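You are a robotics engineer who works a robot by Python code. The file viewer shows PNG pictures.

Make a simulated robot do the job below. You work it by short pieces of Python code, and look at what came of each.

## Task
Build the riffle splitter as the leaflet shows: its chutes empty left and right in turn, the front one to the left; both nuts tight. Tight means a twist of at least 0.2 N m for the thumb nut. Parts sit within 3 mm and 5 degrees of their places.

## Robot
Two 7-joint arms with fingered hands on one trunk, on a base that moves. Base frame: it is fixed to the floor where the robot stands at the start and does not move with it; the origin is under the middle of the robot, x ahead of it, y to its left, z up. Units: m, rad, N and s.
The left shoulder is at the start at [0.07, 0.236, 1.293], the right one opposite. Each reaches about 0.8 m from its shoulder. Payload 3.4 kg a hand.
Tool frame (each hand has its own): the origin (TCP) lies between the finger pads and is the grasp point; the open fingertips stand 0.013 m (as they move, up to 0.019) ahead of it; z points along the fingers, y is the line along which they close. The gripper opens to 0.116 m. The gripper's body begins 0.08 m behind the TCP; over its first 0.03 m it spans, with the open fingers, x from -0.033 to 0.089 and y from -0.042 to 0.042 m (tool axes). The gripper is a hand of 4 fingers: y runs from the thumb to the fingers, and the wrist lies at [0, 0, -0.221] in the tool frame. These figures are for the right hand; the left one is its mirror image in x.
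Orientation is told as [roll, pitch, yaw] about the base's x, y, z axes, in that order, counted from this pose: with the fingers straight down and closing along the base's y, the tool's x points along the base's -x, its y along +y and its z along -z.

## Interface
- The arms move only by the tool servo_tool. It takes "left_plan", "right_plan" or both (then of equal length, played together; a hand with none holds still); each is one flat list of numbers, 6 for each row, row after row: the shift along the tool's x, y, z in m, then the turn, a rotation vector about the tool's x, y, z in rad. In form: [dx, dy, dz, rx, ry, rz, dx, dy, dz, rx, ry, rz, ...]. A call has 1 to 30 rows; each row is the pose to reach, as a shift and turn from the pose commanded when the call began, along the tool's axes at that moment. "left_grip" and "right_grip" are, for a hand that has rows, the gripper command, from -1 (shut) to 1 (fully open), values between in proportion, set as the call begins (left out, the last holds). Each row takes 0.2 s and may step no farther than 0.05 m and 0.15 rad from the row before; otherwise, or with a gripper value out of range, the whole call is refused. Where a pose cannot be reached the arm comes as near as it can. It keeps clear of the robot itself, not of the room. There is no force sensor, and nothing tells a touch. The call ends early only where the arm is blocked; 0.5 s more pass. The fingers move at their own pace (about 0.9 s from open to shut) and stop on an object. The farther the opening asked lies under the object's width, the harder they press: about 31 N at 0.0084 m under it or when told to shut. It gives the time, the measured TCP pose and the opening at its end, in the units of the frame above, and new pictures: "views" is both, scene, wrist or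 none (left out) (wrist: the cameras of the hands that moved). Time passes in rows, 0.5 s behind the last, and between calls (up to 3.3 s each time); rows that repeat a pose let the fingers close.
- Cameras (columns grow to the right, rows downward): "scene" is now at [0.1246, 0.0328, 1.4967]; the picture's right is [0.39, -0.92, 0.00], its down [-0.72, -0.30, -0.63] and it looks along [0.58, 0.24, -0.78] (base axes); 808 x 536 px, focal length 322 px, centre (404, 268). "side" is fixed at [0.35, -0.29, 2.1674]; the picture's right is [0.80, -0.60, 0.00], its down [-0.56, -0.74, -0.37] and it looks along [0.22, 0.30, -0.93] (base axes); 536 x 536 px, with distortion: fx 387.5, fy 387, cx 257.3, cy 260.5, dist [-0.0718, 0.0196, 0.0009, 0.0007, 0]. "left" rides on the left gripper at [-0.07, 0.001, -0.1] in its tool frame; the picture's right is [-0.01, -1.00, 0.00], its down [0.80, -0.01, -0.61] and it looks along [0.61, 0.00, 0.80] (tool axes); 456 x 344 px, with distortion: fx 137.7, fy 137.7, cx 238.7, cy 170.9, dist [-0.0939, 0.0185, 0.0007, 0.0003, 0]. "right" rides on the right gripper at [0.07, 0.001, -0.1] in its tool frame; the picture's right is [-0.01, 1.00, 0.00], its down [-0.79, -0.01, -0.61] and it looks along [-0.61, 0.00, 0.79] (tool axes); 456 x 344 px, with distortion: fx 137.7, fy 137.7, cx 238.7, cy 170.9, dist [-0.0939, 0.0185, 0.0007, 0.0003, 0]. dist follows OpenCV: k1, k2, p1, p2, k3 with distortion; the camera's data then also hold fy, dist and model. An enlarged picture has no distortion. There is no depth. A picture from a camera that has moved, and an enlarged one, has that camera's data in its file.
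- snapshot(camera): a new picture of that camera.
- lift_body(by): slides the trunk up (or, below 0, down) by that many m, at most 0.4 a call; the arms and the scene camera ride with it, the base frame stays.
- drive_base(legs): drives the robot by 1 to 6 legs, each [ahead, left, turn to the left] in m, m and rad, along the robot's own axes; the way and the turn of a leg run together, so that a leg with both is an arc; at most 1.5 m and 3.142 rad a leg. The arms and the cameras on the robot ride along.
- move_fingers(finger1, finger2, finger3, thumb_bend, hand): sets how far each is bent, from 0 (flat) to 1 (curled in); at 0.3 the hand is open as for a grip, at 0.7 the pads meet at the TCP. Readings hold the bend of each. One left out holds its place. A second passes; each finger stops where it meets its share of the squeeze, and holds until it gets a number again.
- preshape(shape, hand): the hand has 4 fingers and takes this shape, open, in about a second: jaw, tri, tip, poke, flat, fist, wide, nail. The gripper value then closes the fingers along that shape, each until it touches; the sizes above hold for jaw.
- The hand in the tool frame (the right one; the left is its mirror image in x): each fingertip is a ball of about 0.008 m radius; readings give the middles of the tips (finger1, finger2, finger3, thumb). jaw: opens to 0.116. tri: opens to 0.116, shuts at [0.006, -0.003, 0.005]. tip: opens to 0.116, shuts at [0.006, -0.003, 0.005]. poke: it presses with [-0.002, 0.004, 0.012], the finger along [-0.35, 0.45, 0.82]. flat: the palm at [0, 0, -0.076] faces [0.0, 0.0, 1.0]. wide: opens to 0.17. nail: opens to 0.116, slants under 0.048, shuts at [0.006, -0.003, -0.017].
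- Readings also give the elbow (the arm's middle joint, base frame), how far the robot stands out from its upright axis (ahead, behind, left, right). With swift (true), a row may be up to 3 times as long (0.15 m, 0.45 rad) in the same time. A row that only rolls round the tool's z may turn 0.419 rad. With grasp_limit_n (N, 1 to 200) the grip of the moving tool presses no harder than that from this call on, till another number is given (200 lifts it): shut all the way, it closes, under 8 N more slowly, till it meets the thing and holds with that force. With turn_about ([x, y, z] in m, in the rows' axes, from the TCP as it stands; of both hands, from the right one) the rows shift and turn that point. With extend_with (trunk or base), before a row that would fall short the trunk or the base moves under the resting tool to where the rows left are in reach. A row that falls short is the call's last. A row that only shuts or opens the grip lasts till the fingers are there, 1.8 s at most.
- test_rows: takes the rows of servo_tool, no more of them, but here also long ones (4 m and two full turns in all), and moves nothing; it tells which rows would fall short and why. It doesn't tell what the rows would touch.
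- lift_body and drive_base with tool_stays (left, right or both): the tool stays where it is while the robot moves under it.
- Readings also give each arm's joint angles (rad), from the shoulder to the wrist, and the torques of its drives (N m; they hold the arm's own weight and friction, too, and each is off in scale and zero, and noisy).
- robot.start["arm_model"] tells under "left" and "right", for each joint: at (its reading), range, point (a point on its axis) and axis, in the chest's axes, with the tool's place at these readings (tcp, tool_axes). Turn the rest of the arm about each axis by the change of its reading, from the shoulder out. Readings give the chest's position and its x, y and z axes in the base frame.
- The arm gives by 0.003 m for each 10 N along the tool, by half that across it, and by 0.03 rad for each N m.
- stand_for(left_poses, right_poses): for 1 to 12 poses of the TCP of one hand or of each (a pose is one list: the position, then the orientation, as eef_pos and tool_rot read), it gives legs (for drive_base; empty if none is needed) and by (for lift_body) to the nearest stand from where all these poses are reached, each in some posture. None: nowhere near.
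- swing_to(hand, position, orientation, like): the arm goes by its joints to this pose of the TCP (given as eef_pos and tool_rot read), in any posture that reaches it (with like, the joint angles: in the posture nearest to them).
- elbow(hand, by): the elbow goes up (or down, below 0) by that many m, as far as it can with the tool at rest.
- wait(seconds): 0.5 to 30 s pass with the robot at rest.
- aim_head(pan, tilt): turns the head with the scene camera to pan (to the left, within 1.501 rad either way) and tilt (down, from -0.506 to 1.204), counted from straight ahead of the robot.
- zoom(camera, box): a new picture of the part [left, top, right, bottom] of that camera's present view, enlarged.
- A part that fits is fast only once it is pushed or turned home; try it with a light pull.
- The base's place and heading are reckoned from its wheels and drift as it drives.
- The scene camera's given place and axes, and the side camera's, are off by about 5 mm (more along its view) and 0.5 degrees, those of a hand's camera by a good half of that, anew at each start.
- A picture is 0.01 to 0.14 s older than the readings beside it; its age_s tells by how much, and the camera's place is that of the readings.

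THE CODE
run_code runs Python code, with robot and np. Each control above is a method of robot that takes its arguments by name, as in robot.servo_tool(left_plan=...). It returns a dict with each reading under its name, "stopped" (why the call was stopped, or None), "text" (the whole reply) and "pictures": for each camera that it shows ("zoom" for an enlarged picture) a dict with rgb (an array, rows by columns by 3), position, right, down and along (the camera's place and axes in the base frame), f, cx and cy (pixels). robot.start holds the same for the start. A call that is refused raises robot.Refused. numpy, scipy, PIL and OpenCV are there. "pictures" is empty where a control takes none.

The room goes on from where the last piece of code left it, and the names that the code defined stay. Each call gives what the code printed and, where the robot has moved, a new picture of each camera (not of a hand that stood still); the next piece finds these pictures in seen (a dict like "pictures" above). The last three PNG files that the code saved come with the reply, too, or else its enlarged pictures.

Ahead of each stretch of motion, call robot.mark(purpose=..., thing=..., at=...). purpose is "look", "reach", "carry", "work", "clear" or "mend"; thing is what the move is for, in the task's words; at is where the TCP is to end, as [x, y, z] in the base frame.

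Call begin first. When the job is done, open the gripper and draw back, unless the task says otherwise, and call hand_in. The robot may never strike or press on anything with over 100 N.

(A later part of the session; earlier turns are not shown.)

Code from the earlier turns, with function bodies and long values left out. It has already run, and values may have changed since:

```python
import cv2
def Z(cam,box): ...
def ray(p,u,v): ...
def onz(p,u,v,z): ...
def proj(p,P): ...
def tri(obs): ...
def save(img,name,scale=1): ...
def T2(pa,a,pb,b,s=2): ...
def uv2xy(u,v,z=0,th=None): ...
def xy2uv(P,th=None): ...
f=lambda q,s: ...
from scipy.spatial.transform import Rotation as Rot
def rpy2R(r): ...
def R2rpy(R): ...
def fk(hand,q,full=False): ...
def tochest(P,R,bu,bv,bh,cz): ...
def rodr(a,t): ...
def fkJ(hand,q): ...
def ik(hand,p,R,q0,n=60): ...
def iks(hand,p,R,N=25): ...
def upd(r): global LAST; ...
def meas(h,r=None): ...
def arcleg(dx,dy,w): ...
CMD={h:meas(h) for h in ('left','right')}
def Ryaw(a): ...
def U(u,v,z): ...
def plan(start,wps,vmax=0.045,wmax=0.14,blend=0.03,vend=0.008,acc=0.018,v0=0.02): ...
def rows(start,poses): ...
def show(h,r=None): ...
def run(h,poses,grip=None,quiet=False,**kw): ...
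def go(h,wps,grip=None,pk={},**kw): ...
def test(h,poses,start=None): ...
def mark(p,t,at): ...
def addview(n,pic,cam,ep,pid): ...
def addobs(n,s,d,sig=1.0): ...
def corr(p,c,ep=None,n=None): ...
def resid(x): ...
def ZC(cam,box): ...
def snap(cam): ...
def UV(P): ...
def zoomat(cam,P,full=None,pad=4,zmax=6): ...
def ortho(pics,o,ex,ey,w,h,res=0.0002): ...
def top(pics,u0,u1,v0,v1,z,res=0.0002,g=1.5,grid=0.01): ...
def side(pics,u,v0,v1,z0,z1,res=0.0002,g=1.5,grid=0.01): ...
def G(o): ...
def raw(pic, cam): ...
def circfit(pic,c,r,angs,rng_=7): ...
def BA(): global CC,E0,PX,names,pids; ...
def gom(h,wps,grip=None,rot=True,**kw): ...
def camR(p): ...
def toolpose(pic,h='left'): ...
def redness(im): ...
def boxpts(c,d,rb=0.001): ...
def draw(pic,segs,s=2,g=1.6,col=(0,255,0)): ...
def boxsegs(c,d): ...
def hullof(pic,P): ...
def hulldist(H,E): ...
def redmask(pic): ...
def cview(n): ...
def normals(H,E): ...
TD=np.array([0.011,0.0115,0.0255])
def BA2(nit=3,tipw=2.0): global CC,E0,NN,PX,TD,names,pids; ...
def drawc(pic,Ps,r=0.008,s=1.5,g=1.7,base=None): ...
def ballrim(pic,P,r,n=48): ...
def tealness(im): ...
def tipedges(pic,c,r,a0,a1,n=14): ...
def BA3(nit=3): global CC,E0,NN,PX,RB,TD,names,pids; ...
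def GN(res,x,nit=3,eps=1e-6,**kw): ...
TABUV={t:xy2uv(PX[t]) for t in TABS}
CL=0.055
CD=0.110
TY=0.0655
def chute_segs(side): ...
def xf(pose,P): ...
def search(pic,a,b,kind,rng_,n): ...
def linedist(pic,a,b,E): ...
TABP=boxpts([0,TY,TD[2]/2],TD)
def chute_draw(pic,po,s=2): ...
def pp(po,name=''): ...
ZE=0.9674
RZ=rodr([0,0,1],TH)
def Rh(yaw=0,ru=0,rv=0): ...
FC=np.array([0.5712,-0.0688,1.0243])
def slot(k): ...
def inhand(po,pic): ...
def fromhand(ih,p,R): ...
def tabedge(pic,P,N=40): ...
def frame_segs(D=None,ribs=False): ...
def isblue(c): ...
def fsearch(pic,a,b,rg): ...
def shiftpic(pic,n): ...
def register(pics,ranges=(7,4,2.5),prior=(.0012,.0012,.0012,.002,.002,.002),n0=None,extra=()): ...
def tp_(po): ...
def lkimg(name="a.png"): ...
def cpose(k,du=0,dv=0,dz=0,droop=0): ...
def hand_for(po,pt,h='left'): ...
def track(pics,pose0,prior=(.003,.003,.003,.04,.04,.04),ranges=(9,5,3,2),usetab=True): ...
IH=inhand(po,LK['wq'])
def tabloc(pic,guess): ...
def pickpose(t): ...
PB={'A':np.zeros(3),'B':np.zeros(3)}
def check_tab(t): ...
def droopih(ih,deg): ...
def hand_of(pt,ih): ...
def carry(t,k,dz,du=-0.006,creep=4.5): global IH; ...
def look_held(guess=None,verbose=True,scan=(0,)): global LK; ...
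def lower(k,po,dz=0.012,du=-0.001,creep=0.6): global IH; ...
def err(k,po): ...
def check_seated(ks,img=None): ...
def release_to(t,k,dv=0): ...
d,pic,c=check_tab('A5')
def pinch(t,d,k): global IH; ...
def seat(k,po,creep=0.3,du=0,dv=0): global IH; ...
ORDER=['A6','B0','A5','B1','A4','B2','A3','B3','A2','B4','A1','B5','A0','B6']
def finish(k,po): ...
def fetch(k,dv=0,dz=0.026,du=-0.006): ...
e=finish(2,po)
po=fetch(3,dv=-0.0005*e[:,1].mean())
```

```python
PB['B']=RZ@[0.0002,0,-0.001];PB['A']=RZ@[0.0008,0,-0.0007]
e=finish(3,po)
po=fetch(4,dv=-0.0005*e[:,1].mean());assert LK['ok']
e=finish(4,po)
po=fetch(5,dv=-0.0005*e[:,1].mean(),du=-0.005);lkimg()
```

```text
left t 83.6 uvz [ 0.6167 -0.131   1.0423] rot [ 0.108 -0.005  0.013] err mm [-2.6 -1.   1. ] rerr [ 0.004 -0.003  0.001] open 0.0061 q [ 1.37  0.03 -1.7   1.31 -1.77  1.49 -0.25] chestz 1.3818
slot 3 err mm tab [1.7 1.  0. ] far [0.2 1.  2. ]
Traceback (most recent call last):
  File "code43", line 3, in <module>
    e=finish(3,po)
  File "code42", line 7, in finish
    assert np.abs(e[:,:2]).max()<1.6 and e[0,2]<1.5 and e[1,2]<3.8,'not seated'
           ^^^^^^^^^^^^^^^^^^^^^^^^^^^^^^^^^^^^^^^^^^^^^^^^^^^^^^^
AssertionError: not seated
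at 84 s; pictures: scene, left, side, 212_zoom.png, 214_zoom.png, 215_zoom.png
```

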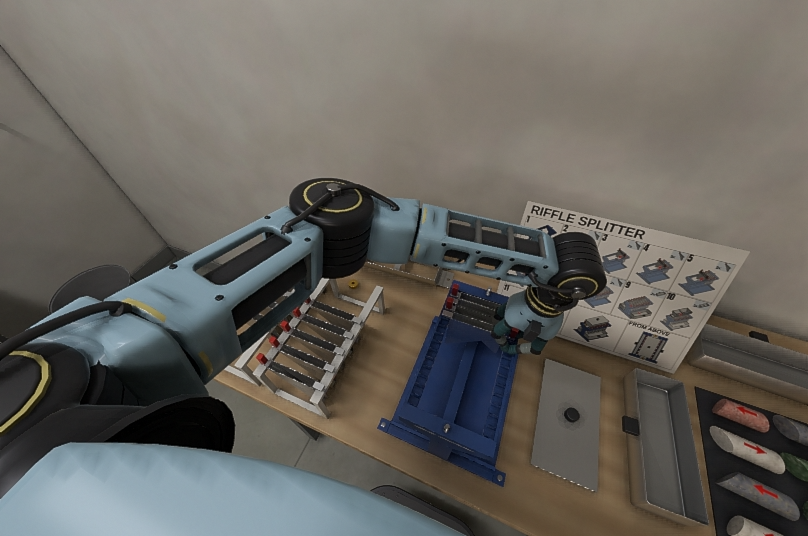

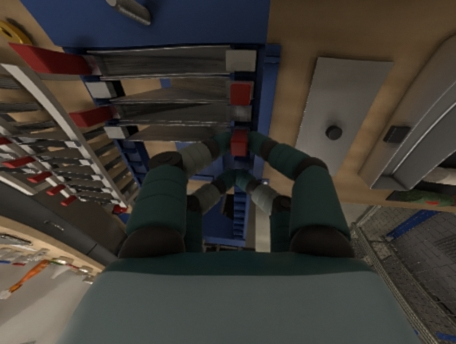

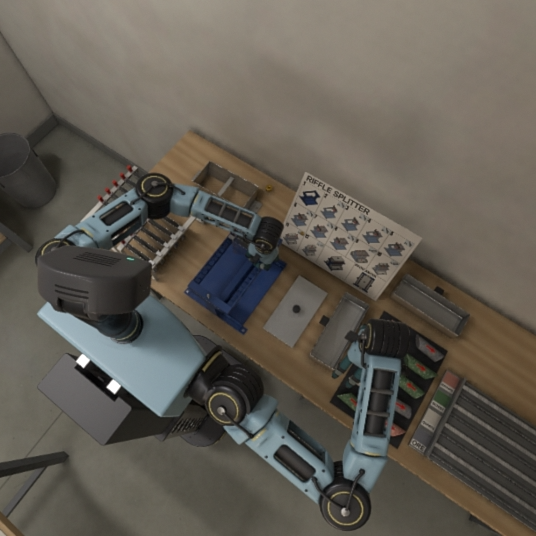

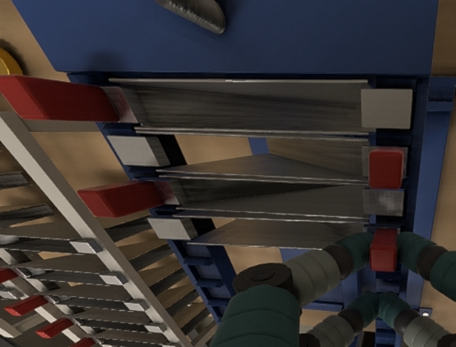

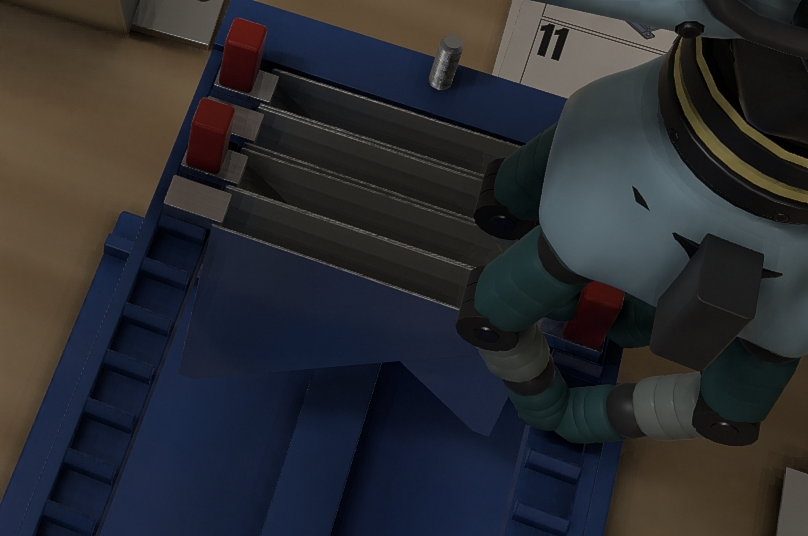

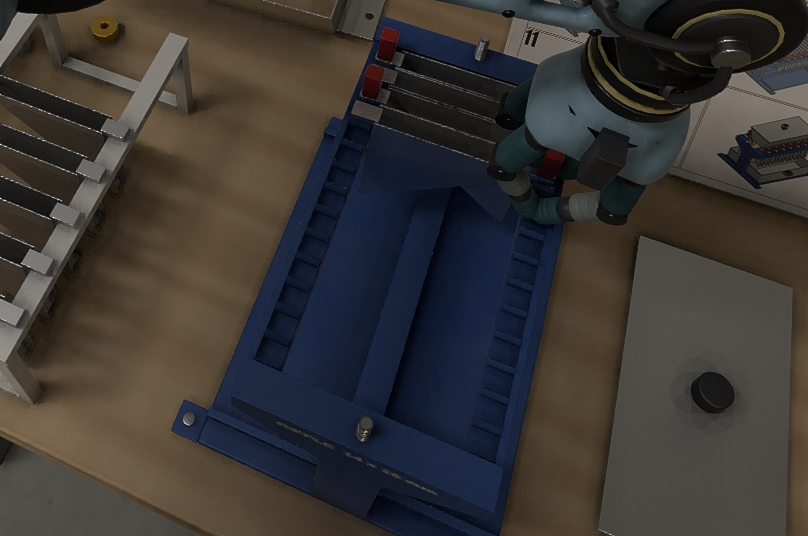

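```python
def earloc(pic,t):
    segs=[s for s in chute_segs(1)[4:]];x=np.zeros(2)
    for rg in (7,3):
        M=[]
        for a,b,kind in segs:
            E=search(pic,*(xf(t,[a,b])+[x[0],x[1],0]),'edge',rg,4)
            if E is not None: M.append((a,b,E))
        s=GN(lambda x:np.concatenate([linedist(pic,*(xf(t,[a,b])+[x[0],x[1],0]),E)/0.6 for a,b,E in M]+[x/0.003]),x,2);x=s.x
    return x
def check_seated(ks,img=None):
    fs=snap('scene');sfr=zoomat('scene',[[0.725,0.015,1.024],[0.725,-0.15,1.024],[0.415,0.015,1.024],[0.415,-0.15,1.024]],fs)
    xs,is_=register([sfr],prior=(.0006,.0006,.0006,.0015,.0015,.0015))
    u0=slot(max(ks));u1=slot(min(ks))
    sc=shiftpic(zoomat('scene',[[u1+.02,0.012,1.05],[u1+.02,-0.15,1.05],[u0-.02,0.012,1.02],[u0-.02,-0.15,1.02]],fs),xs)
    segs=[];worst=0
    for k in ks:
        t=cpose(k);segs+=[tuple(xf(t,[a,b])) for a,b in boxsegs([0,-0.062,0],(0.012,0.02,0))]
        c,inl=tabloc(sc,xf(t,[0,TY,TD[2]])[0]);a=((c-xf(t,[0,TY,TD[2]])[0])*1000)[:2];b=earloc(sc,t)*1000
        print('  seated',k,'tab',a.round(1),'far ear',b.round(1));worst=max(worst,np.abs(a).max(),np.abs(b).max())
    global SEAT;SEAT=draw(sc,segs,1.3,1.7)
    if img: save(SEAT,img)
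    return worst
def finish(k,po):
    seat(k,po,dv=(-0.0004 if k%2 else 0),du=(-0.0005 if k%2 else 0))
    po=look_held(scan=(0,-1.5),verbose=False);e=err(k,po)
    assert np.abs(e[:,0]).max()<2.2 and np.abs(e[:,1]).max()<1.7 and e[0,2]<1.5 and e[1,2]<3.8,'not seated'
    return e
def fetch(k,dv=0,dz=0.026,du=-0.006):
    t=ORDER[k];release_to(t,k,dv)
    d,pic,c=check_tab(t);w=check_seated([k-1],"b.png");assert np.abs(d[:2]).max()<0.004 and w<1.8
    pinch(t,d,k);carry(t,k,dz,du=du,creep=4.5 if k%2==0 else 5.2)
    po=look_held(scan=(0,2,-2,4,6));err(k,po);lkimg();return po
po=fetch(4,dv=-0.0007)
```

```text
left t 90.4 uvz [0.4806 0.485  0.9882] rot [0.003 0.    0.003] err mm [-3.6 -3.1  4.1] rerr [0.003 0.001 0.003] open 0.0296 q [ 1.22  1.7  -1.82  1.59 -1.54  0.98 -1.69] chestz 1.3812
tab [0.5023 0.4877 0.9935] inl 0.74 pinch [0.5006 0.4853 0.9831] off mm [ 1.7  2.4 10.4]
  seated 3 tab [0.5 0.3] far ear [0.2 0.4]
pinch width 0.0212
gripped tab ear [0.5029 0.4884 0.9676] far ear [0.5033 0.3574 0.9667] tip [0.5031 0.3686 0.8568] deg [0.4  0.08 0.19]
23 rows
left t 97.7 uvz [0.5897 0.0034 1.0693] rot [-0.069  0.004  0.003] err mm [-2.6  0.7  0.3] rerr [0.003 0.004 0.002] open 0.0049 q [ 1.36  0.67 -1.61  1.91 -1.76  1.4  -0.32] chestz 1.3801
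reg [ 0.3 -1.  -1.5  0.1 -0.5  2.2] 54 0.94 [-0.5 -0.2  0.6  0.3 -0.8  0.8] 0.91 | fit 72 0.96 123 0.89
wrist tab ear [0.6108 0.002  1.0493] far ear [ 0.612  -0.129   1.0489] tip [ 0.6147 -0.1181  0.939 ] deg [ 0.16 -1.47  0.53]
joint tab ear [0.61   0.0018 1.0476] far ear [ 0.6111 -0.1292  1.0471] tip [ 0.6109 -0.1182  0.9371] deg [0.24 0.02 0.48]
slot 4 err mm tab [-6.2  5.1 23.3] far [-5.1  5.1 22.8]
at 98 s; pictures: scene, left, side, b.png, a.png
```

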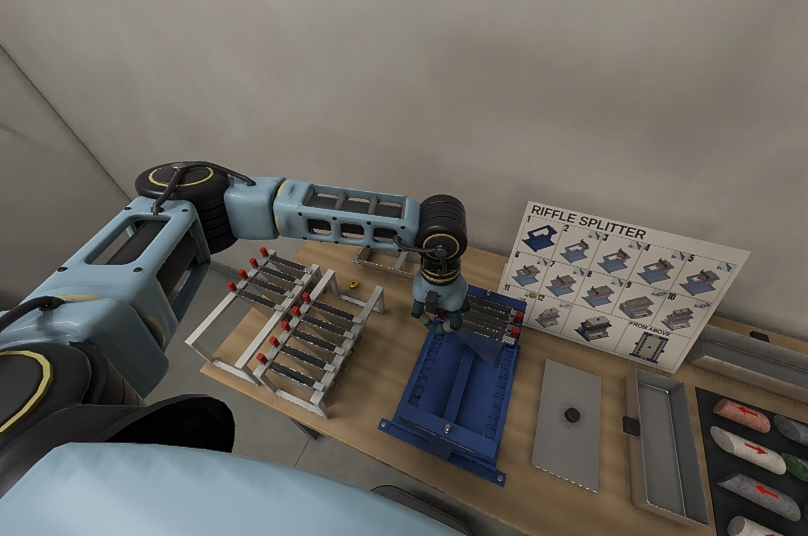

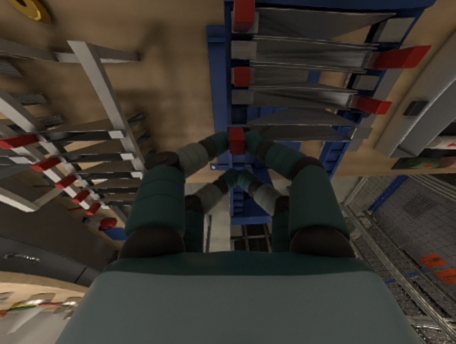

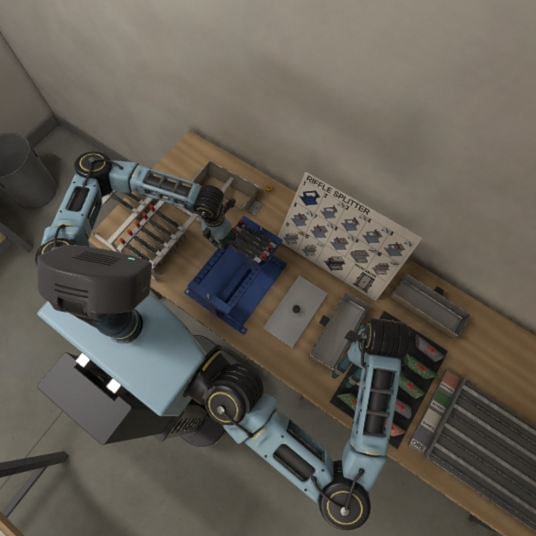

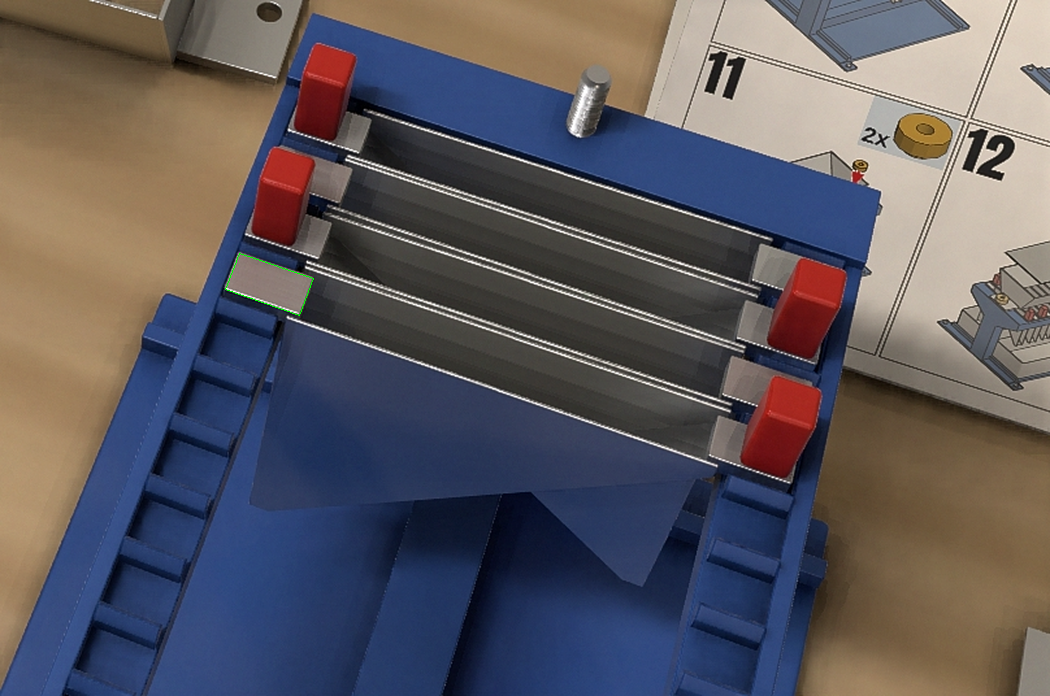

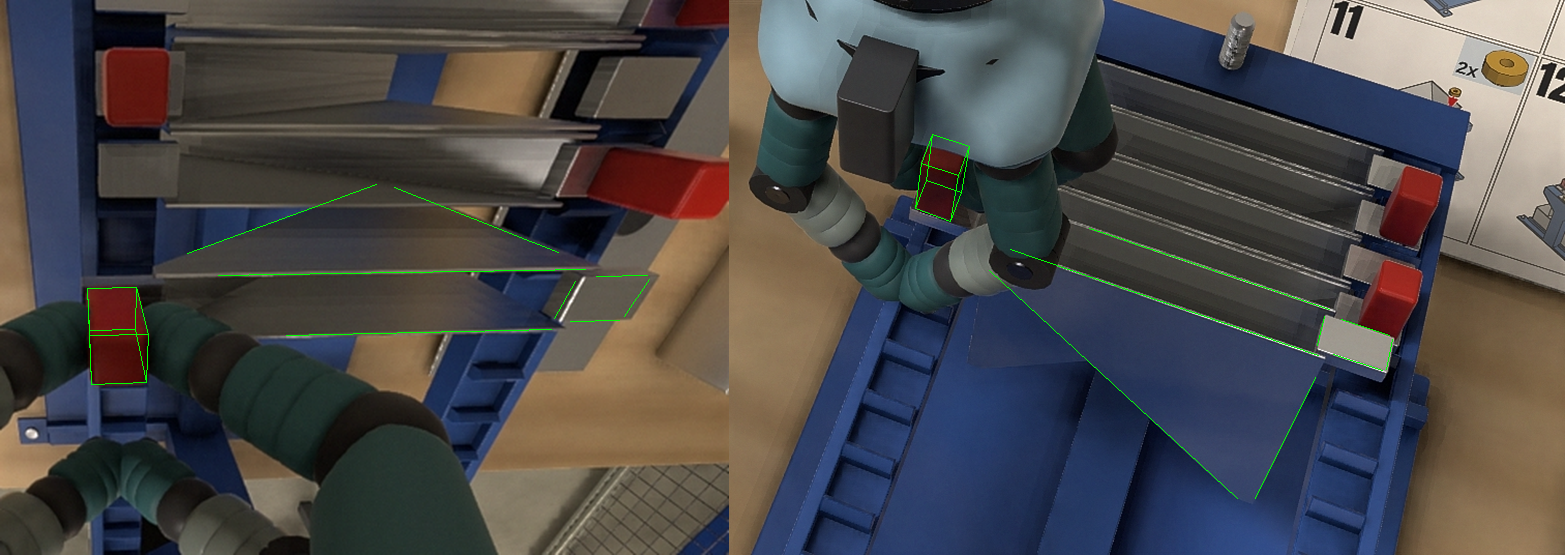

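```python
NSEAT=4
def register(pics,ranges=(7,4,2.5),prior=(.0012,.0012,.0012,.002,.002,.002),n0=None,extra=()):
    x=np.zeros(6) if n0 is None else np.array(n0,float);xm=x.copy()*0.6;segs=frame_segs()+list(extra)
    wrist=n0 is not None
    for rg in ranges:
        M=[];TB=[]
        for i,pic in enumerate(pics):
            q=shiftpic(pic,x)
            for a,b in segs:
                if min(((UV([a,b])-q['position'])@q['along']))<0.02: continue
                E=fsearch(q,a,b,rg)
                if E is not None: M.append((i,a,b,E))
            if wrist:
                for k in range(max(0,NSEAT-4),NSEAT):
                    P=xf(cpose(k),TABP)
                    if ((UV(P)-q['position'])@q['along']).min()<0.02: continue
                    E=tabedge(q,P,20)
                    if E is not None: TB.append((i,P,E,normals(hullof(q,P),E)))
        def res(x):
            Q=[shiftpic(p,x) for p in pics]
            return np.concatenate([linedist(Q[i],a,b,E)/0.8 for i,a,b,E in M]+[((E*nr).sum(1)-(nr@proj(Q[i],UV(P)).T).max(1))/1.5 for i,P,E,nr in TB]+[(x-xm)/np.array(prior)])
        s=GN(res,x,2);x=s.x
    return x,dict(n=len(s.fun)-6,inl=round(float((np.abs(s.fun[:-6])<1.5).mean()),2))
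BIASW=np.array([-.0006,-.002,-.0012,0,0,-.001])
po=look_held(po);err(4,po)
def step(k,po,**kw):
    global NSEAT
    e=finish(k,po);NSEAT=k+1
    return fetch(k+1,dv=-0.0005*e[:,1].mean(),**kw)
po=step(4,po,du=-0.005)
```

```text
reg [-1.4 -2.  -1.   2.   0.7 -0.3] 109 0.92 [-0.5 -0.2  0.6  0.3 -0.8  0.8] 0.9 | fit 76 0.99 133 0.95
wrist tab ear [0.6088 0.002  1.05  ] far ear [ 0.6095 -0.129   1.0491] tip [ 0.6113 -0.1177  0.9392] deg [ 0.39 -0.94  0.31]
joint tab ear [0.6087 0.0019 1.05  ] far ear [ 0.6097 -0.1291  1.0493] tip [ 0.6099 -0.118   0.9393] deg [ 0.31 -0.18  0.45]
slot 4 err mm tab [-7.5  5.2 25.7] far [-6.5  5.2 25. ]
left t 99.4 uvz [ 0.5985 -0.0027  1.0427] rot [-0.076  0.001 -0.003] err mm [-1.4 -0.4  0.9] rerr [ 0.002 -0.003  0.004] open 0.0049 q [ 1.32  0.63 -1.64  1.84 -1.8   1.35 -0.35] chestz 1.3803
slot 4 err mm tab [ 0.6 -1.2  0.5] far [ 0.2 -1.1  3.7]
left t 108.1 uvz [0.5965 0.3078 0.985 ] rot [ 0.     0.    -3.144] err mm [-3.   0.6  1.2] rerr [ 0.     0.    -0.001] open 0.0301 q [ 1.16  1.28 -1.62  1.69 -1.75  1.13  2.02] chestz 1.3828
tab [0.5822 0.3085 0.9936] inl 0.94 pinch [0.5802 0.3086 0.9806] off mm [ 2.  -0.1 13. ]
  seated 4 tab [ 0.4 -0.5] far ear [-0.  -0.7]
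pinch width 0.0229
gripped tab ear [0.5809 0.3086 0.9677] far ear [0.5809 0.1776 0.9667] tip [0.5813 0.1889 0.8568] deg [ 0.42 -0.2   0.02]
34 rows
left t 118.5 uvz [ 0.5734 -0.1377  1.0669] rot [ 0.092  0.    -0.004] err mm [-1.4 -1.3  0.6] rerr [-0.     0.003 -0.001] open 0.0056 q [ 1.42  0.07 -1.71  1.52 -1.73  1.51 -0.1 ] chestz 1.3838
reg [-1.  -3.  -0.7  2.5 -0.3 -1.8] 92 0.86 [-0.7 -0.1  0.2  0.2 -1.2  0.4] 0.91 | fit 76 0.83 153 0.8
wrist tab ear [ 0.589  -0.1389  1.0451] far ear [ 0.5936 -0.008   1.0426] tip [ 0.5934 -0.0206  0.9328] deg [ 1.09  0.15 -1.98]
joint tab ear [ 0.5905 -0.1403  1.0496] far ear [ 0.5943 -0.0094  1.044 ] tip [ 0.5932 -0.0246  0.9346] deg [ 2.45 -0.36 -1.68]
slot 5 err mm tab [-7.7 -6.  25.3] far [-3.9 -6.1 19.7]
at 119 s; pictures: scene, left, side, b.png, a.png
```

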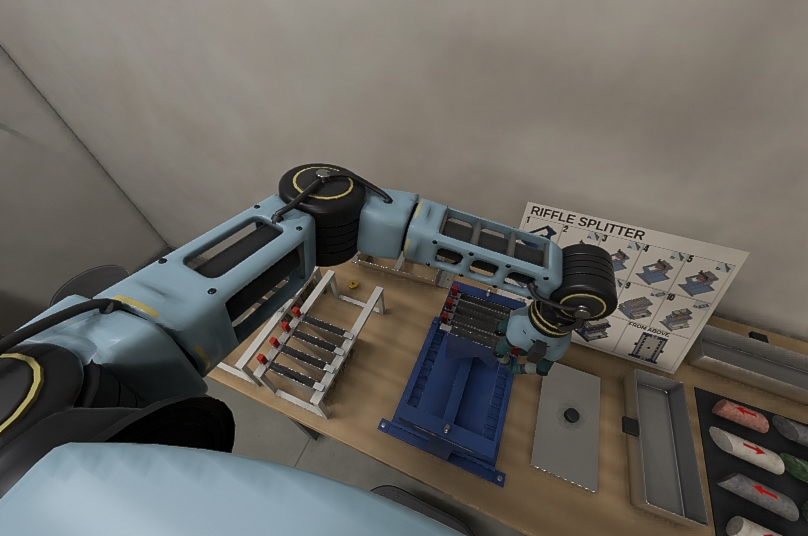

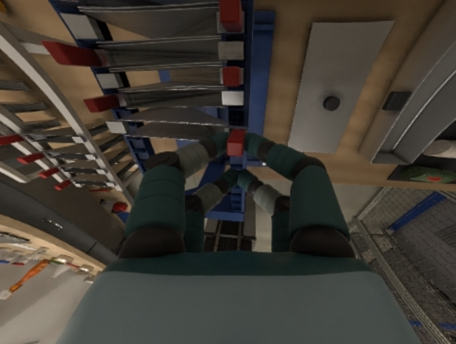

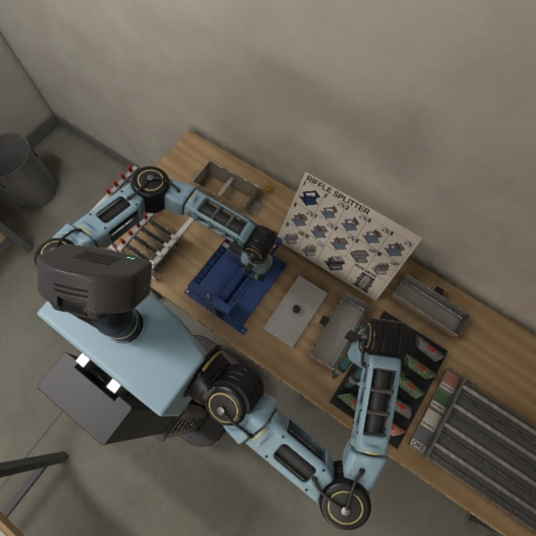

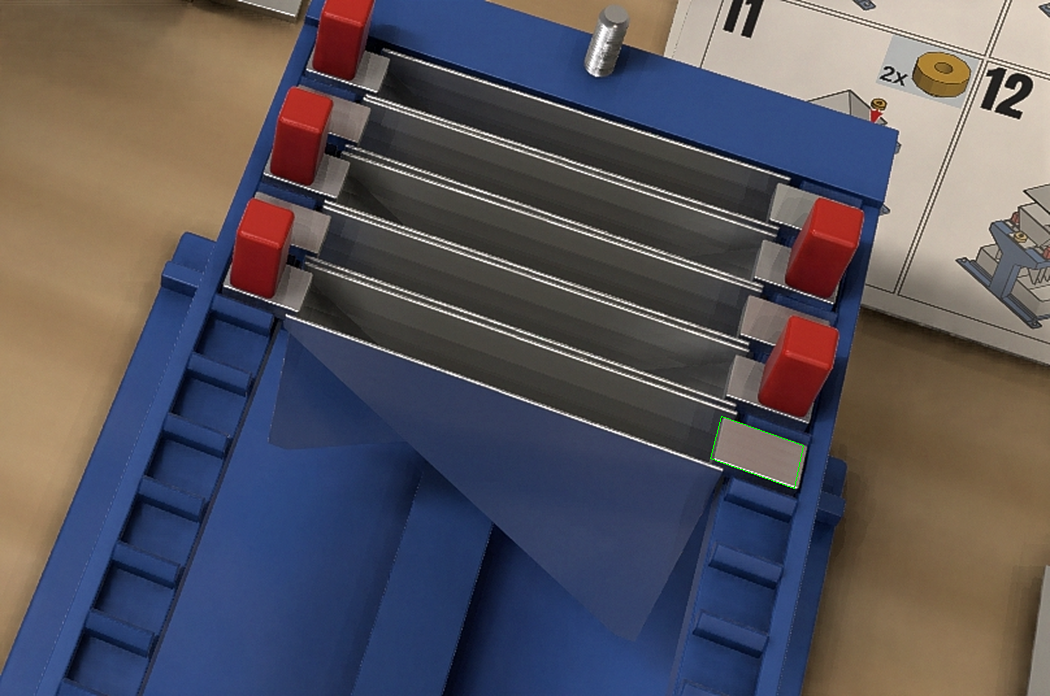

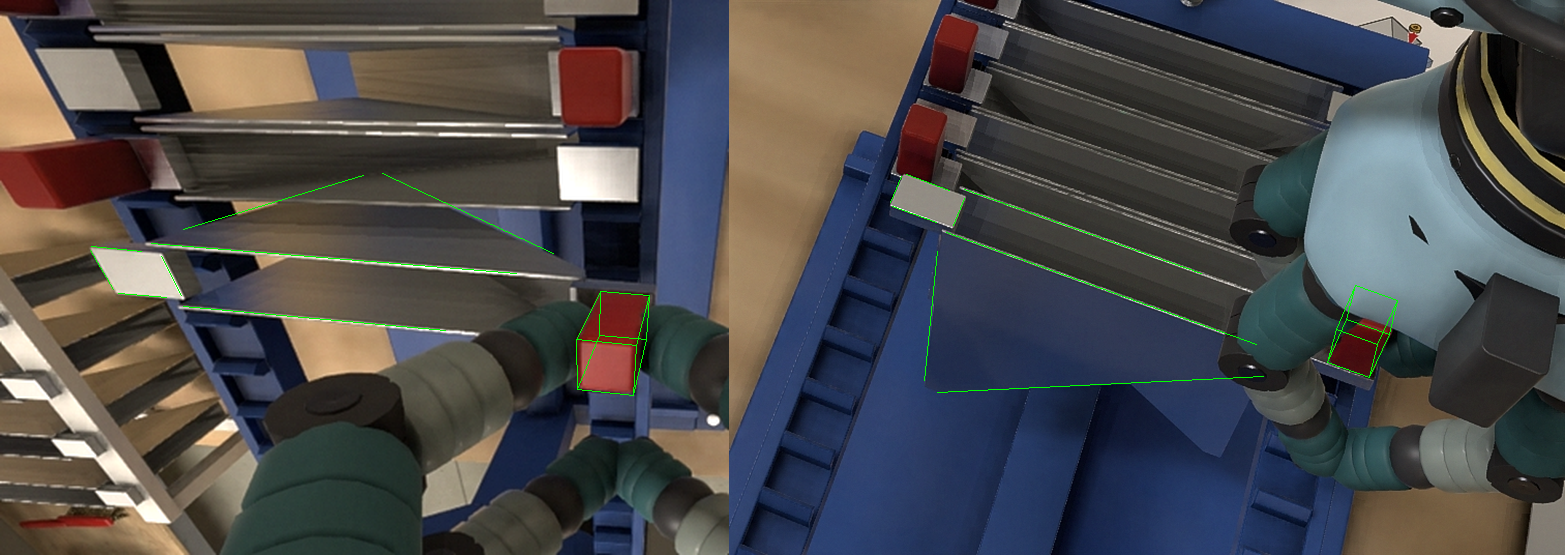

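```python
def seat(k,po,creep=0.3,du=0,dv=0):
    global IH
    IH=droopih(inhand(po,LK['wq']),creep)
    go('left',[(*hand_for(po,cpose(k,du-0.0004,dv,0.0105,0.3)),0.007),(*hand_for(po,cpose(k,du,dv,-0.0012,0.4)),0.005)],pk=dict(v0=0.004,vend=0.003,blend=0.004))
def finish(k,po):
    seat(k,po,dv=(-0.0004 if k%2 else 0.0005),du=-0.0003)
    po=look_held(scan=(0,-1.5),verbose=False);e=err(k,po)
    assert np.abs(e[:,0]).max()<2.2 and np.abs(e[:,1]).max()<1.7 and e[0,2]<1.5 and e[1,2]<3.8,'not seated'
    return e
po=step(5,po);assert LK['ok']
po=step(6,po)
```

```text
left t 120.0 uvz [ 0.58   -0.1335  1.0418] rot [ 0.127 -0.012  0.026] err mm [-2.  -1.7  2. ] rerr [ 0.001 -0.002 -0.   ] open 0.0061 q [ 1.39  0.04 -1.75  1.45 -1.76  1.49 -0.09] chestz 1.3831
slot 5 err mm tab [-2.2  0.3 -4.9] far [3.4 0.  0.8]
Traceback (most recent call last):
  File "code46", line 11, in <module>
    po=step(5,po);assert LK['ok']
  File "code45", line 29, in step
    e=finish(k,po);NSEAT=k+1
  File "code46", line 9, in finish
    assert np.abs(e[:,0]).max()<2.2 and np.abs(e[:,1]).max()<1.7 and e[0,2]<1.5 and e[1,2]<3.8,'not seated'
           ^^^^^^^^^^^^^^^^^^^^^^^^^^^^^^^^^^^^^^^^^^^^^^^^^^^^^^^^^^^^^^^^^^^^^^^^^^^^^^^^^^^
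AssertionError: not seated
at 120 s; pictures: scene, left, side, 268_zoom.png, 270_zoom.png, 271_zoom.png
```

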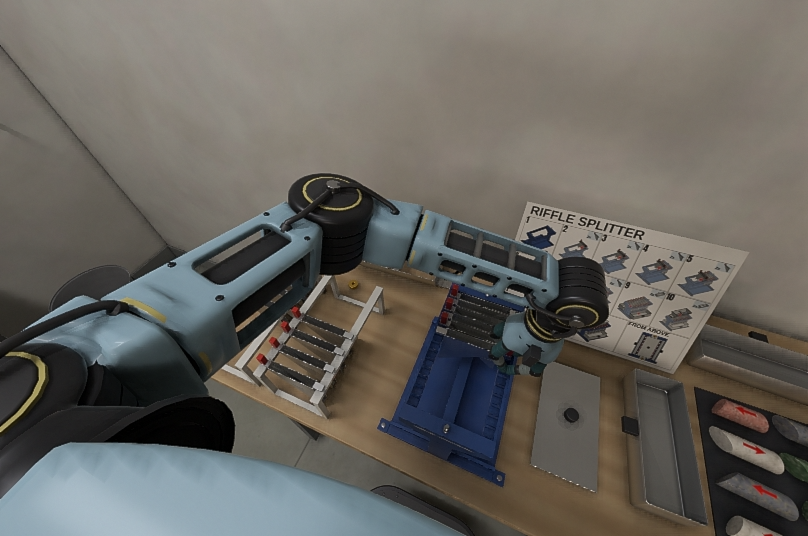

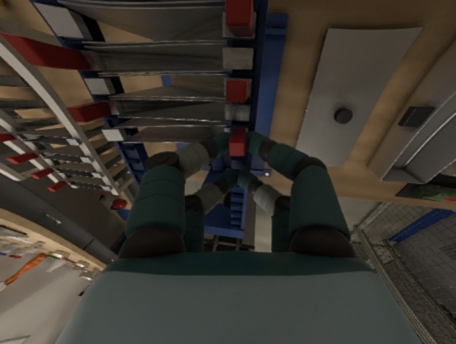

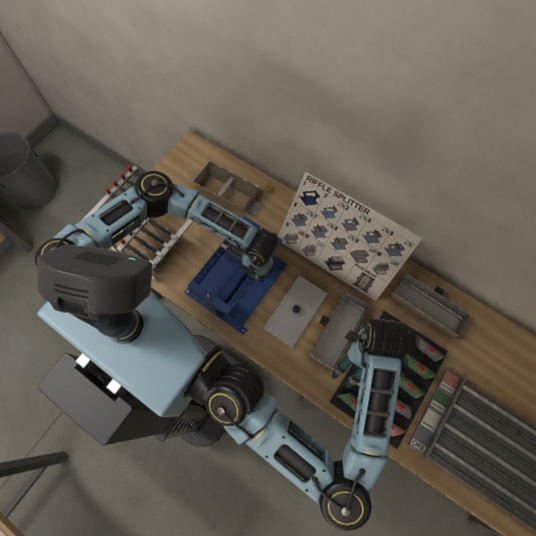

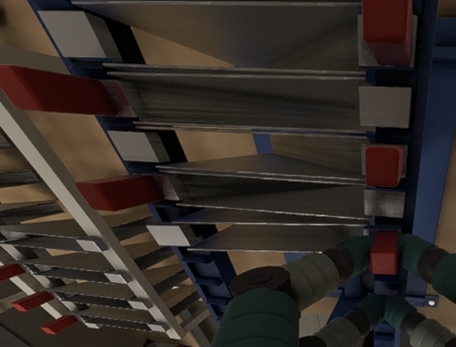

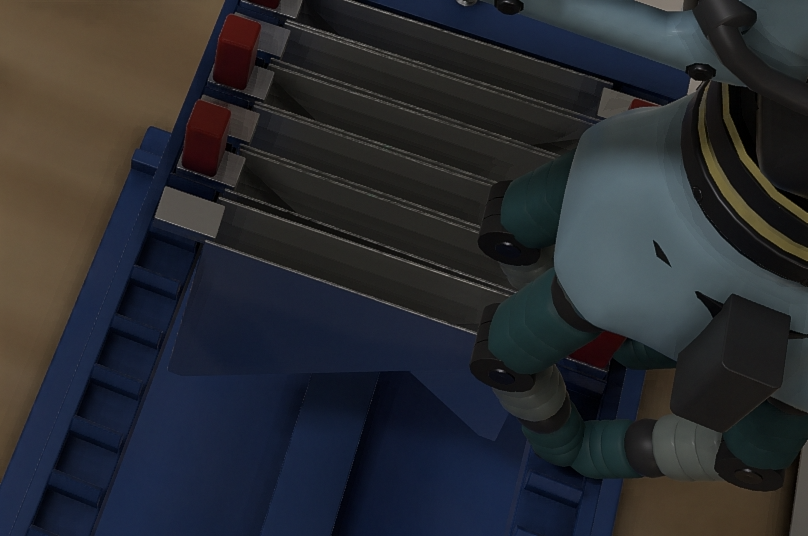

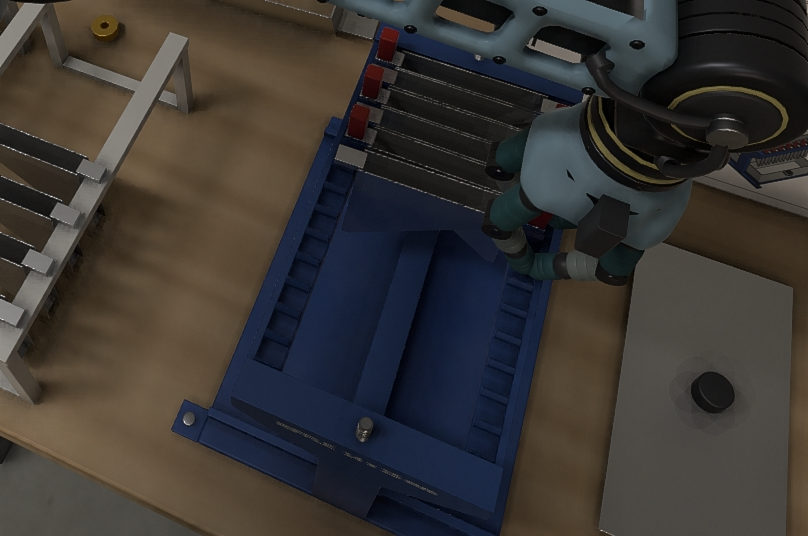

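```python
wq,sq=LK['wq'],LK['sq'];res_=[]
for du_ in (-0.004,-0.002,0):
    for dzf in (0,2,4):
        t=cpose(5,0,0,0,-dzf*0.44);R=Rot.from_rotvec([0,0,-du_/0.131]).as_matrix()@t[1];t=(tp_(t)-R@[0,TY,0],R)
        pj,i2=track([wq,sq],t,ranges=(4,3,2));res_.append((i2['n']*i2['inl'],pj,i2))
res_.sort(key=lambda x:-x[0])
for s_,pj,i2 in res_[:3]: print(round(s_),i2);err(5,pj);pp(pj)
LK['pj']=res_[0][1];lkimg()
e1=shiftpic(zoomat('left',[[0.585,0.012,1.03],[0.625,-0.03,1.02]]),LK['xw']);e2=zoomat('scene',[[0.58,0.012,1.03],[0.62,-0.03,1.02]])
q=proj(e2,UV([0.60,-0.005,1.024]))[0].astype(int)
A_=cv2.resize(np.clip(e1['rgb']*1.9,0,255),None,fx=1.6,fy=1.6,interpolation=cv2.INTER_CUBIC)
B_=cv2.resize(np.clip(e2['rgb'][q[1]-80:q[1]+80,q[0]-80:q[0]+80]*1.9,0,255),(A_.shape[0],A_.shape[0]),interpolation=cv2.INTER_CUBIC)
save(np.clip(np.hstack([A_,B_]),0,255),"b.png")
```

```text
83 {'n': 94, 'med': 0.28700333084182716, 'inl': 0.8829787234042553}
slot 5 err mm tab [-0.  -0.4  0.9] far [-5.8 -0.7  7.7]
 tab ear [ 0.5982 -0.1347  1.0252] far ear [ 0.5924 -0.004   1.032 ] tip [ 0.5951 -0.0087  0.9216] deg [-2.97  1.3   2.47]
70 {'n': 86, 'med': 0.6172185284537214, 'inl': 0.813953488372093}
slot 5 err mm tab [-0.2 -0.3 -0.2] far [-4.4 -0.5  6.2]
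 tab ear [ 0.598  -0.1346  1.0241] far ear [ 0.5938 -0.0038  1.0305] tip [ 0.5961 -0.0088  0.9202] deg [-2.81  1.12  1.78]
61 {'n': 83, 'med': 0.6988379981653404, 'inl': 0.7349397590361446}
slot 5 err mm tab [-0.  -0.8 -0.4] far [-2.7 -0.9  2.5]
 tab ear [ 0.5982 -0.1351  1.0239] far ear [ 0.5955 -0.0042  1.0268] tip [ 0.6    -0.0121  0.9167] deg [-1.27  2.27  1.11]
at 120 s; pictures: a.png, b.png
```

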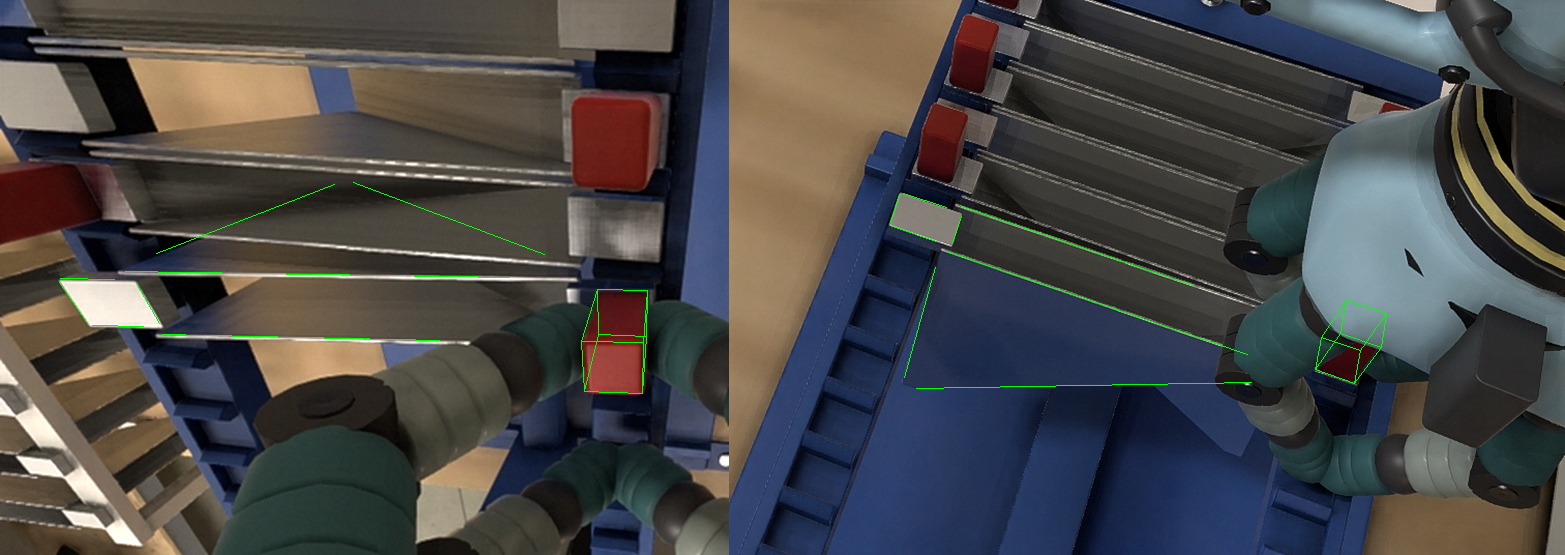

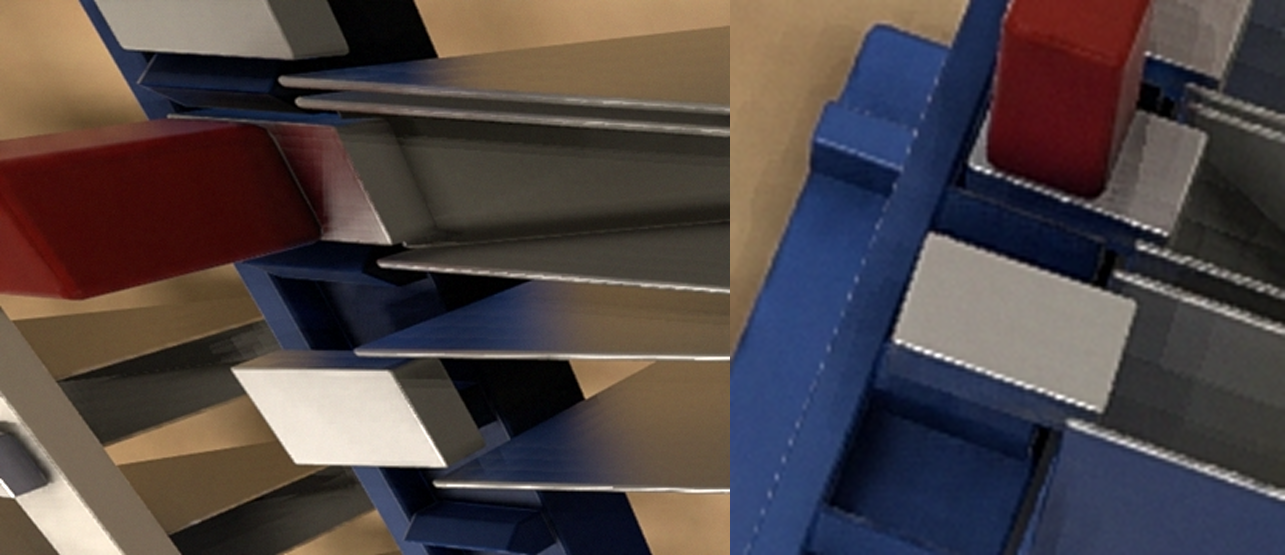

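```python
po=res_[0][1];IH=inhand(po,LK['wq'])
mark("mend","chute 6",CMD['left'][0])
p,R=CMD['left']
t=cpose(5,-0.0005,0,0.012,-2.0)
go('left',[(p+[0,0,0.006],R,0.005),(*hand_for(po,t),0.005)],pk=dict(v0=0.004,vend=0.003,blend=0.004))
def look2(k,po0=None):
    po=look_held(po0,scan=(0,2,-2),verbose=False);wq,sq=LK['wq'],LK['sq'];out=[]
    base=fromhand(IH,*toolpose(wq))
    for b,yw,dr in [(po,0,0)]+[(base,y,d) for y in (0,1.2,-1.2,2.4,-2.4) for d in (0,2,-2)]:
        R=Rot.from_rotvec([0,0,np.radians(yw)]).as_matrix()@b[1]@Rot.from_rotvec([np.radians(dr),0,0]).as_matrix();t=(tp_(b)-R@[0,TY,0],R)
        pj,i2=track([wq,sq],t,ranges=(4,3,2));out.append((i2['n']*i2['inl']**2,pj,i2))
        if i2['inl']>0.86 and i2['n']>105: break
    s_,pj,i2=max(out,key=lambda x:x[0]);LK['pj']=pj;LK['ok']=i2['inl']>0.76 and i2['n']>75
    print('  fit',i2['n'],round(i2['inl'],2),'tries',len(out),'deg',np.degrees(Rot.from_matrix(pj[1]@cpose(k)[1].T).as_rotvec()).round(2));return pj
po=look2(5);err(5,po);lkimg()
```

```text
left t 121.4 uvz [ 0.5807 -0.1314  1.0525] rot [ 0.108  0.01  -0.013] err mm [-1.2 -1.   1.3] rerr [-0.001 -0.003  0.004] open 0.0056 q [ 1.4   0.06 -1.73  1.48 -1.73  1.5  -0.14] chestz 1.3833
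  fit 143 0.88 tries 1 deg [ 0.55  1.54 -0.25]
slot 5 err mm tab [-0.5  0.9 11.1] far [ 0.1  0.9 12.4]
at 121 s; pictures: scene, left, side, a.png
```

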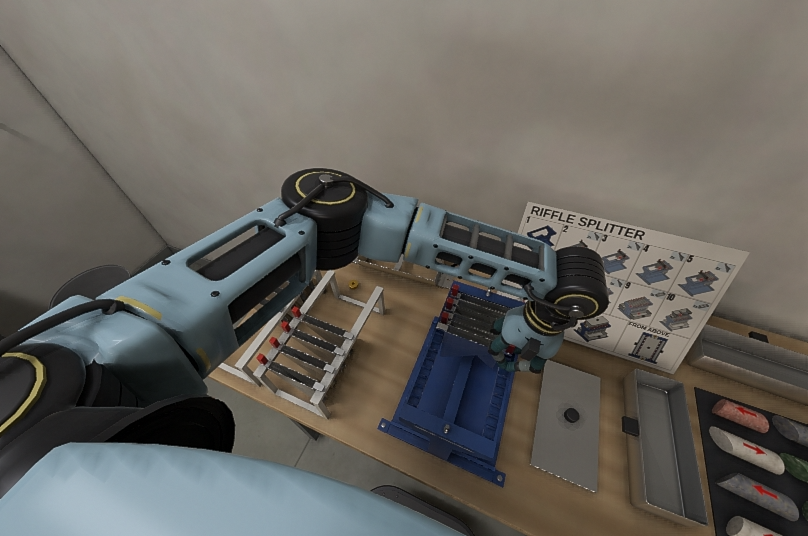

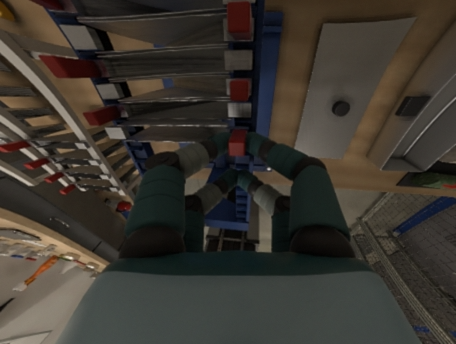

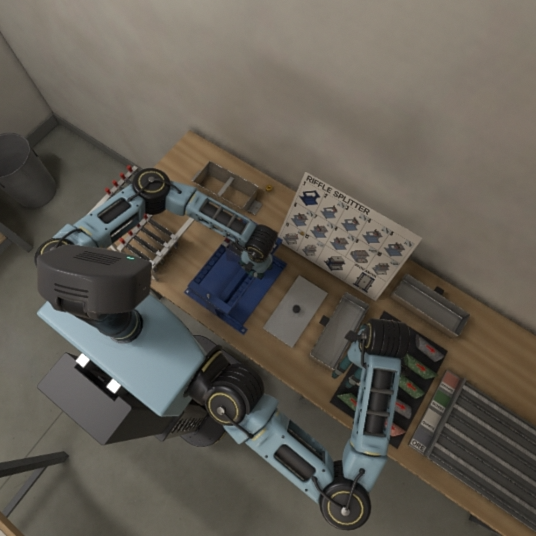

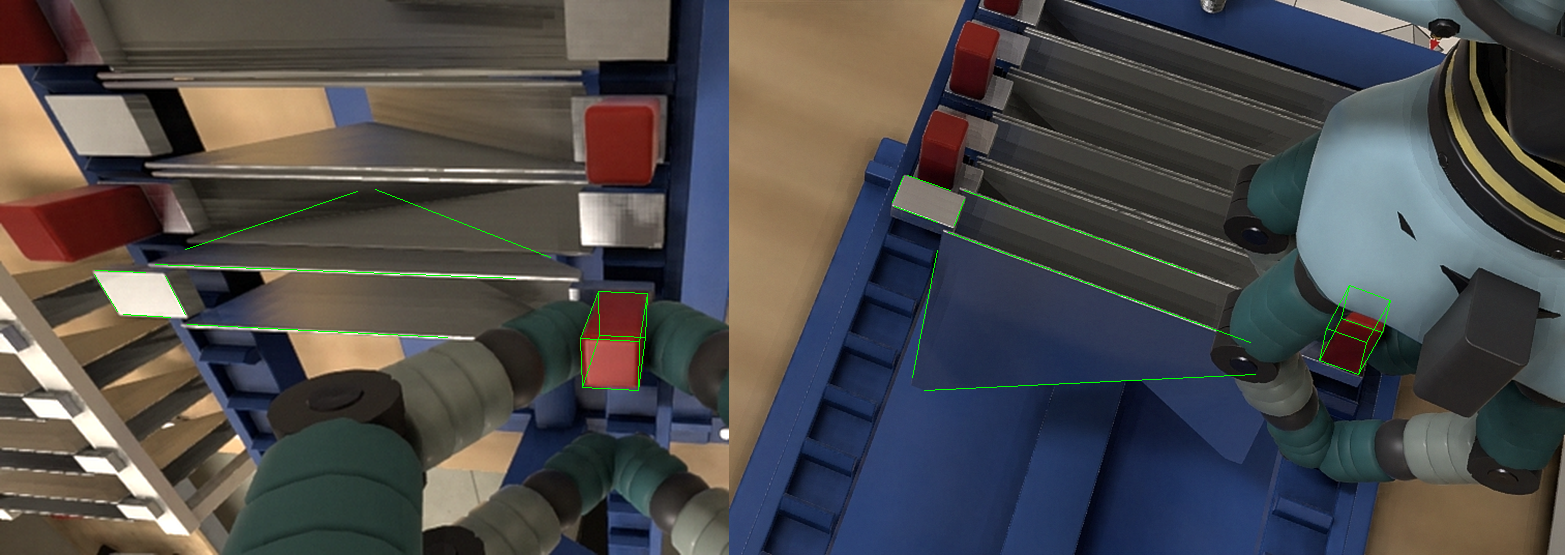

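```python
def soft(po,k,gy=0.5):
    """trust only part of the measured lean about the chute's long axis"""
    rv=Rot.from_matrix(po[1]@cpose(k)[1].T).as_rotvec();rv[1]*=gy;R=Rot.from_rotvec(rv).as_matrix()@cpose(k)[1]
    return (tp_(po)-R@[0,TY,0],R)
def finish(k,po):
    global IH
    yaw=np.degrees(Rot.from_matrix(po[1]@cpose(k)[1].T).as_rotvec())[2];sg=1 if k%2==0 else -1
    if abs(yaw)>0.9:
        IH=droopih(inhand(po,LK['wq']),0.3)
        go('left',[(*hand_for(soft(po,k),cpose(k,-0.001,0.0004*sg,0.013,0)),0.007)],pk=dict(v0=0.004,vend=0.003),quiet=True)
        po=look2(k);err(k,po);assert LK['ok']
    IH=droopih(inhand(po,LK['wq']),0.3);ps=soft(po,k);z=tp_(po)[2]-FC[2]
    w=[(*hand_for(ps,cpose(k,-0.0006,0.0004*sg,min(0.0105,z-0.003),0.3)),0.007),(*hand_for(ps,cpose(k,-0.0003,0.0004*sg,-0.0012,0.4)),0.005)]
    go('left',w,pk=dict(v0=0.004,vend=0.003,blend=0.004),quiet=True)
    po=look2(k);e=err(k,po);lkimg()
    assert np.abs(e[:,0]).max()<2.2 and np.abs(e[:,1]).max()<1.7 and abs(e[0,2])<1.8 and e[1,2]<4.0,'not seated'
    return e
def fetch(k,dv=0,dz=0.026,du=-0.006):
    t=ORDER[k];release_to(t,k,dv)
    d,pic,c=check_tab(t);w=check_seated([k-1]);assert np.abs(d[:2]).max()<0.004 and w<1.8
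    pinch(t,d,k);carry(t,k,dz,du=du,creep=4.5 if k%2==0 else 5.6)
    po=look2(k);err(k,po);lkimg();return po
mark("carry","chute 6",CMD['left'][0]-[0,0,0.012])
po=step(5,po);assert LK['ok']
po=step(6,po)
```

```text
fit 154 0.84 tries 16 deg [ 1.58 -0.96  0.4 ]
slot 5 err mm tab [0.2 0.4 0.2] far [-0.8  0.4  3.8]
left t 128.5 uvz [0.5205 0.4884 0.985 ] rot [0.003 0.    0.001] err mm [-2.6  0.3  0.9] rerr [0.003 0.001 0.001] open 0.03 q [ 1.34  1.56 -1.92  1.44 -1.49  1.   -1.71] chestz 1.3847
tab [0.542  0.4869 0.9936] inl 0.81 pinch [0.5398 0.4884 0.9795] off mm [ 2.2 -1.4 14.1]
  seated 5 tab [0.1 0.4] far ear [-0.1  0.5]
pinch width 0.0207
gripped tab ear [0.5421 0.488  0.9684] far ear [0.5421 0.357  0.9671] tip [0.5419 0.3686 0.8572] deg [ 0.57  0.12 -0.03]
23 rows
left t 136.8 uvz [0.5511 0.0049 1.0667] rot [-0.071 -0.002  0.003] err mm [-4.3  0.9  1.5] rerr [0.003 0.    0.002] open 0.0061 q [ 1.44  0.71 -1.74  2.06 -1.77  1.32 -0.2 ] chestz 1.3822
  fit 129 0.96 tries 1 deg [-0.52 -0.1   0.48]
slot 6 err mm tab [-9.1  4.7 26.4] far [-8.1  4.7 27.6]
  fit 132 0.96 tries 1 deg [ 0.33 -0.32  0.08]
slot 6 err mm tab [0.2 0.1 0.6] far [ 0.4  0.1 -0.2]
left t 146.8 uvz [0.5586 0.3076 0.9853] rot [-0.005  0.001 -3.145] err mm [-1.9  0.4  1.5] rerr [ 0.005  0.001 -0.002] open 0.0295 q [ 1.29  1.4  -1.82  1.85 -1.79  1.08  2.09] chestz 1.3843
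tab [0.5434 0.3095 0.9936] inl 0.75 pinch [0.541  0.3086 0.982 ] off mm [ 2.4  0.9 11.7]
  seated 6 tab [0.  0.4] far ear [0.2 0.2]
pinch width 0.0213
gripped tab ear [0.5425 0.308  0.9694] far ear [0.5424 0.177  0.9682] tip [0.5428 0.1885 0.8583] deg [ 0.51 -0.16 -0.02]
34 rows
left t 157.1 uvz [ 0.5358 -0.138   1.065 ] rot [ 0.095  0.    -0.006] err mm [-2.  -1.7 -1.3] rerr [-0.     0.001 -0.002] open 0.0053 q [ 1.44  0.08 -1.73  1.66 -1.71  1.5   0.02] chestz 1.3783
  fit 132 0.86 tries 1 deg [-0.93  0.56 -2.26]
slot 7 err mm tab [-8.5 -6.2 23.8] far [-3.3 -6.3 21.6]
at 157 s; pictures: scene, left, side, a.png
```

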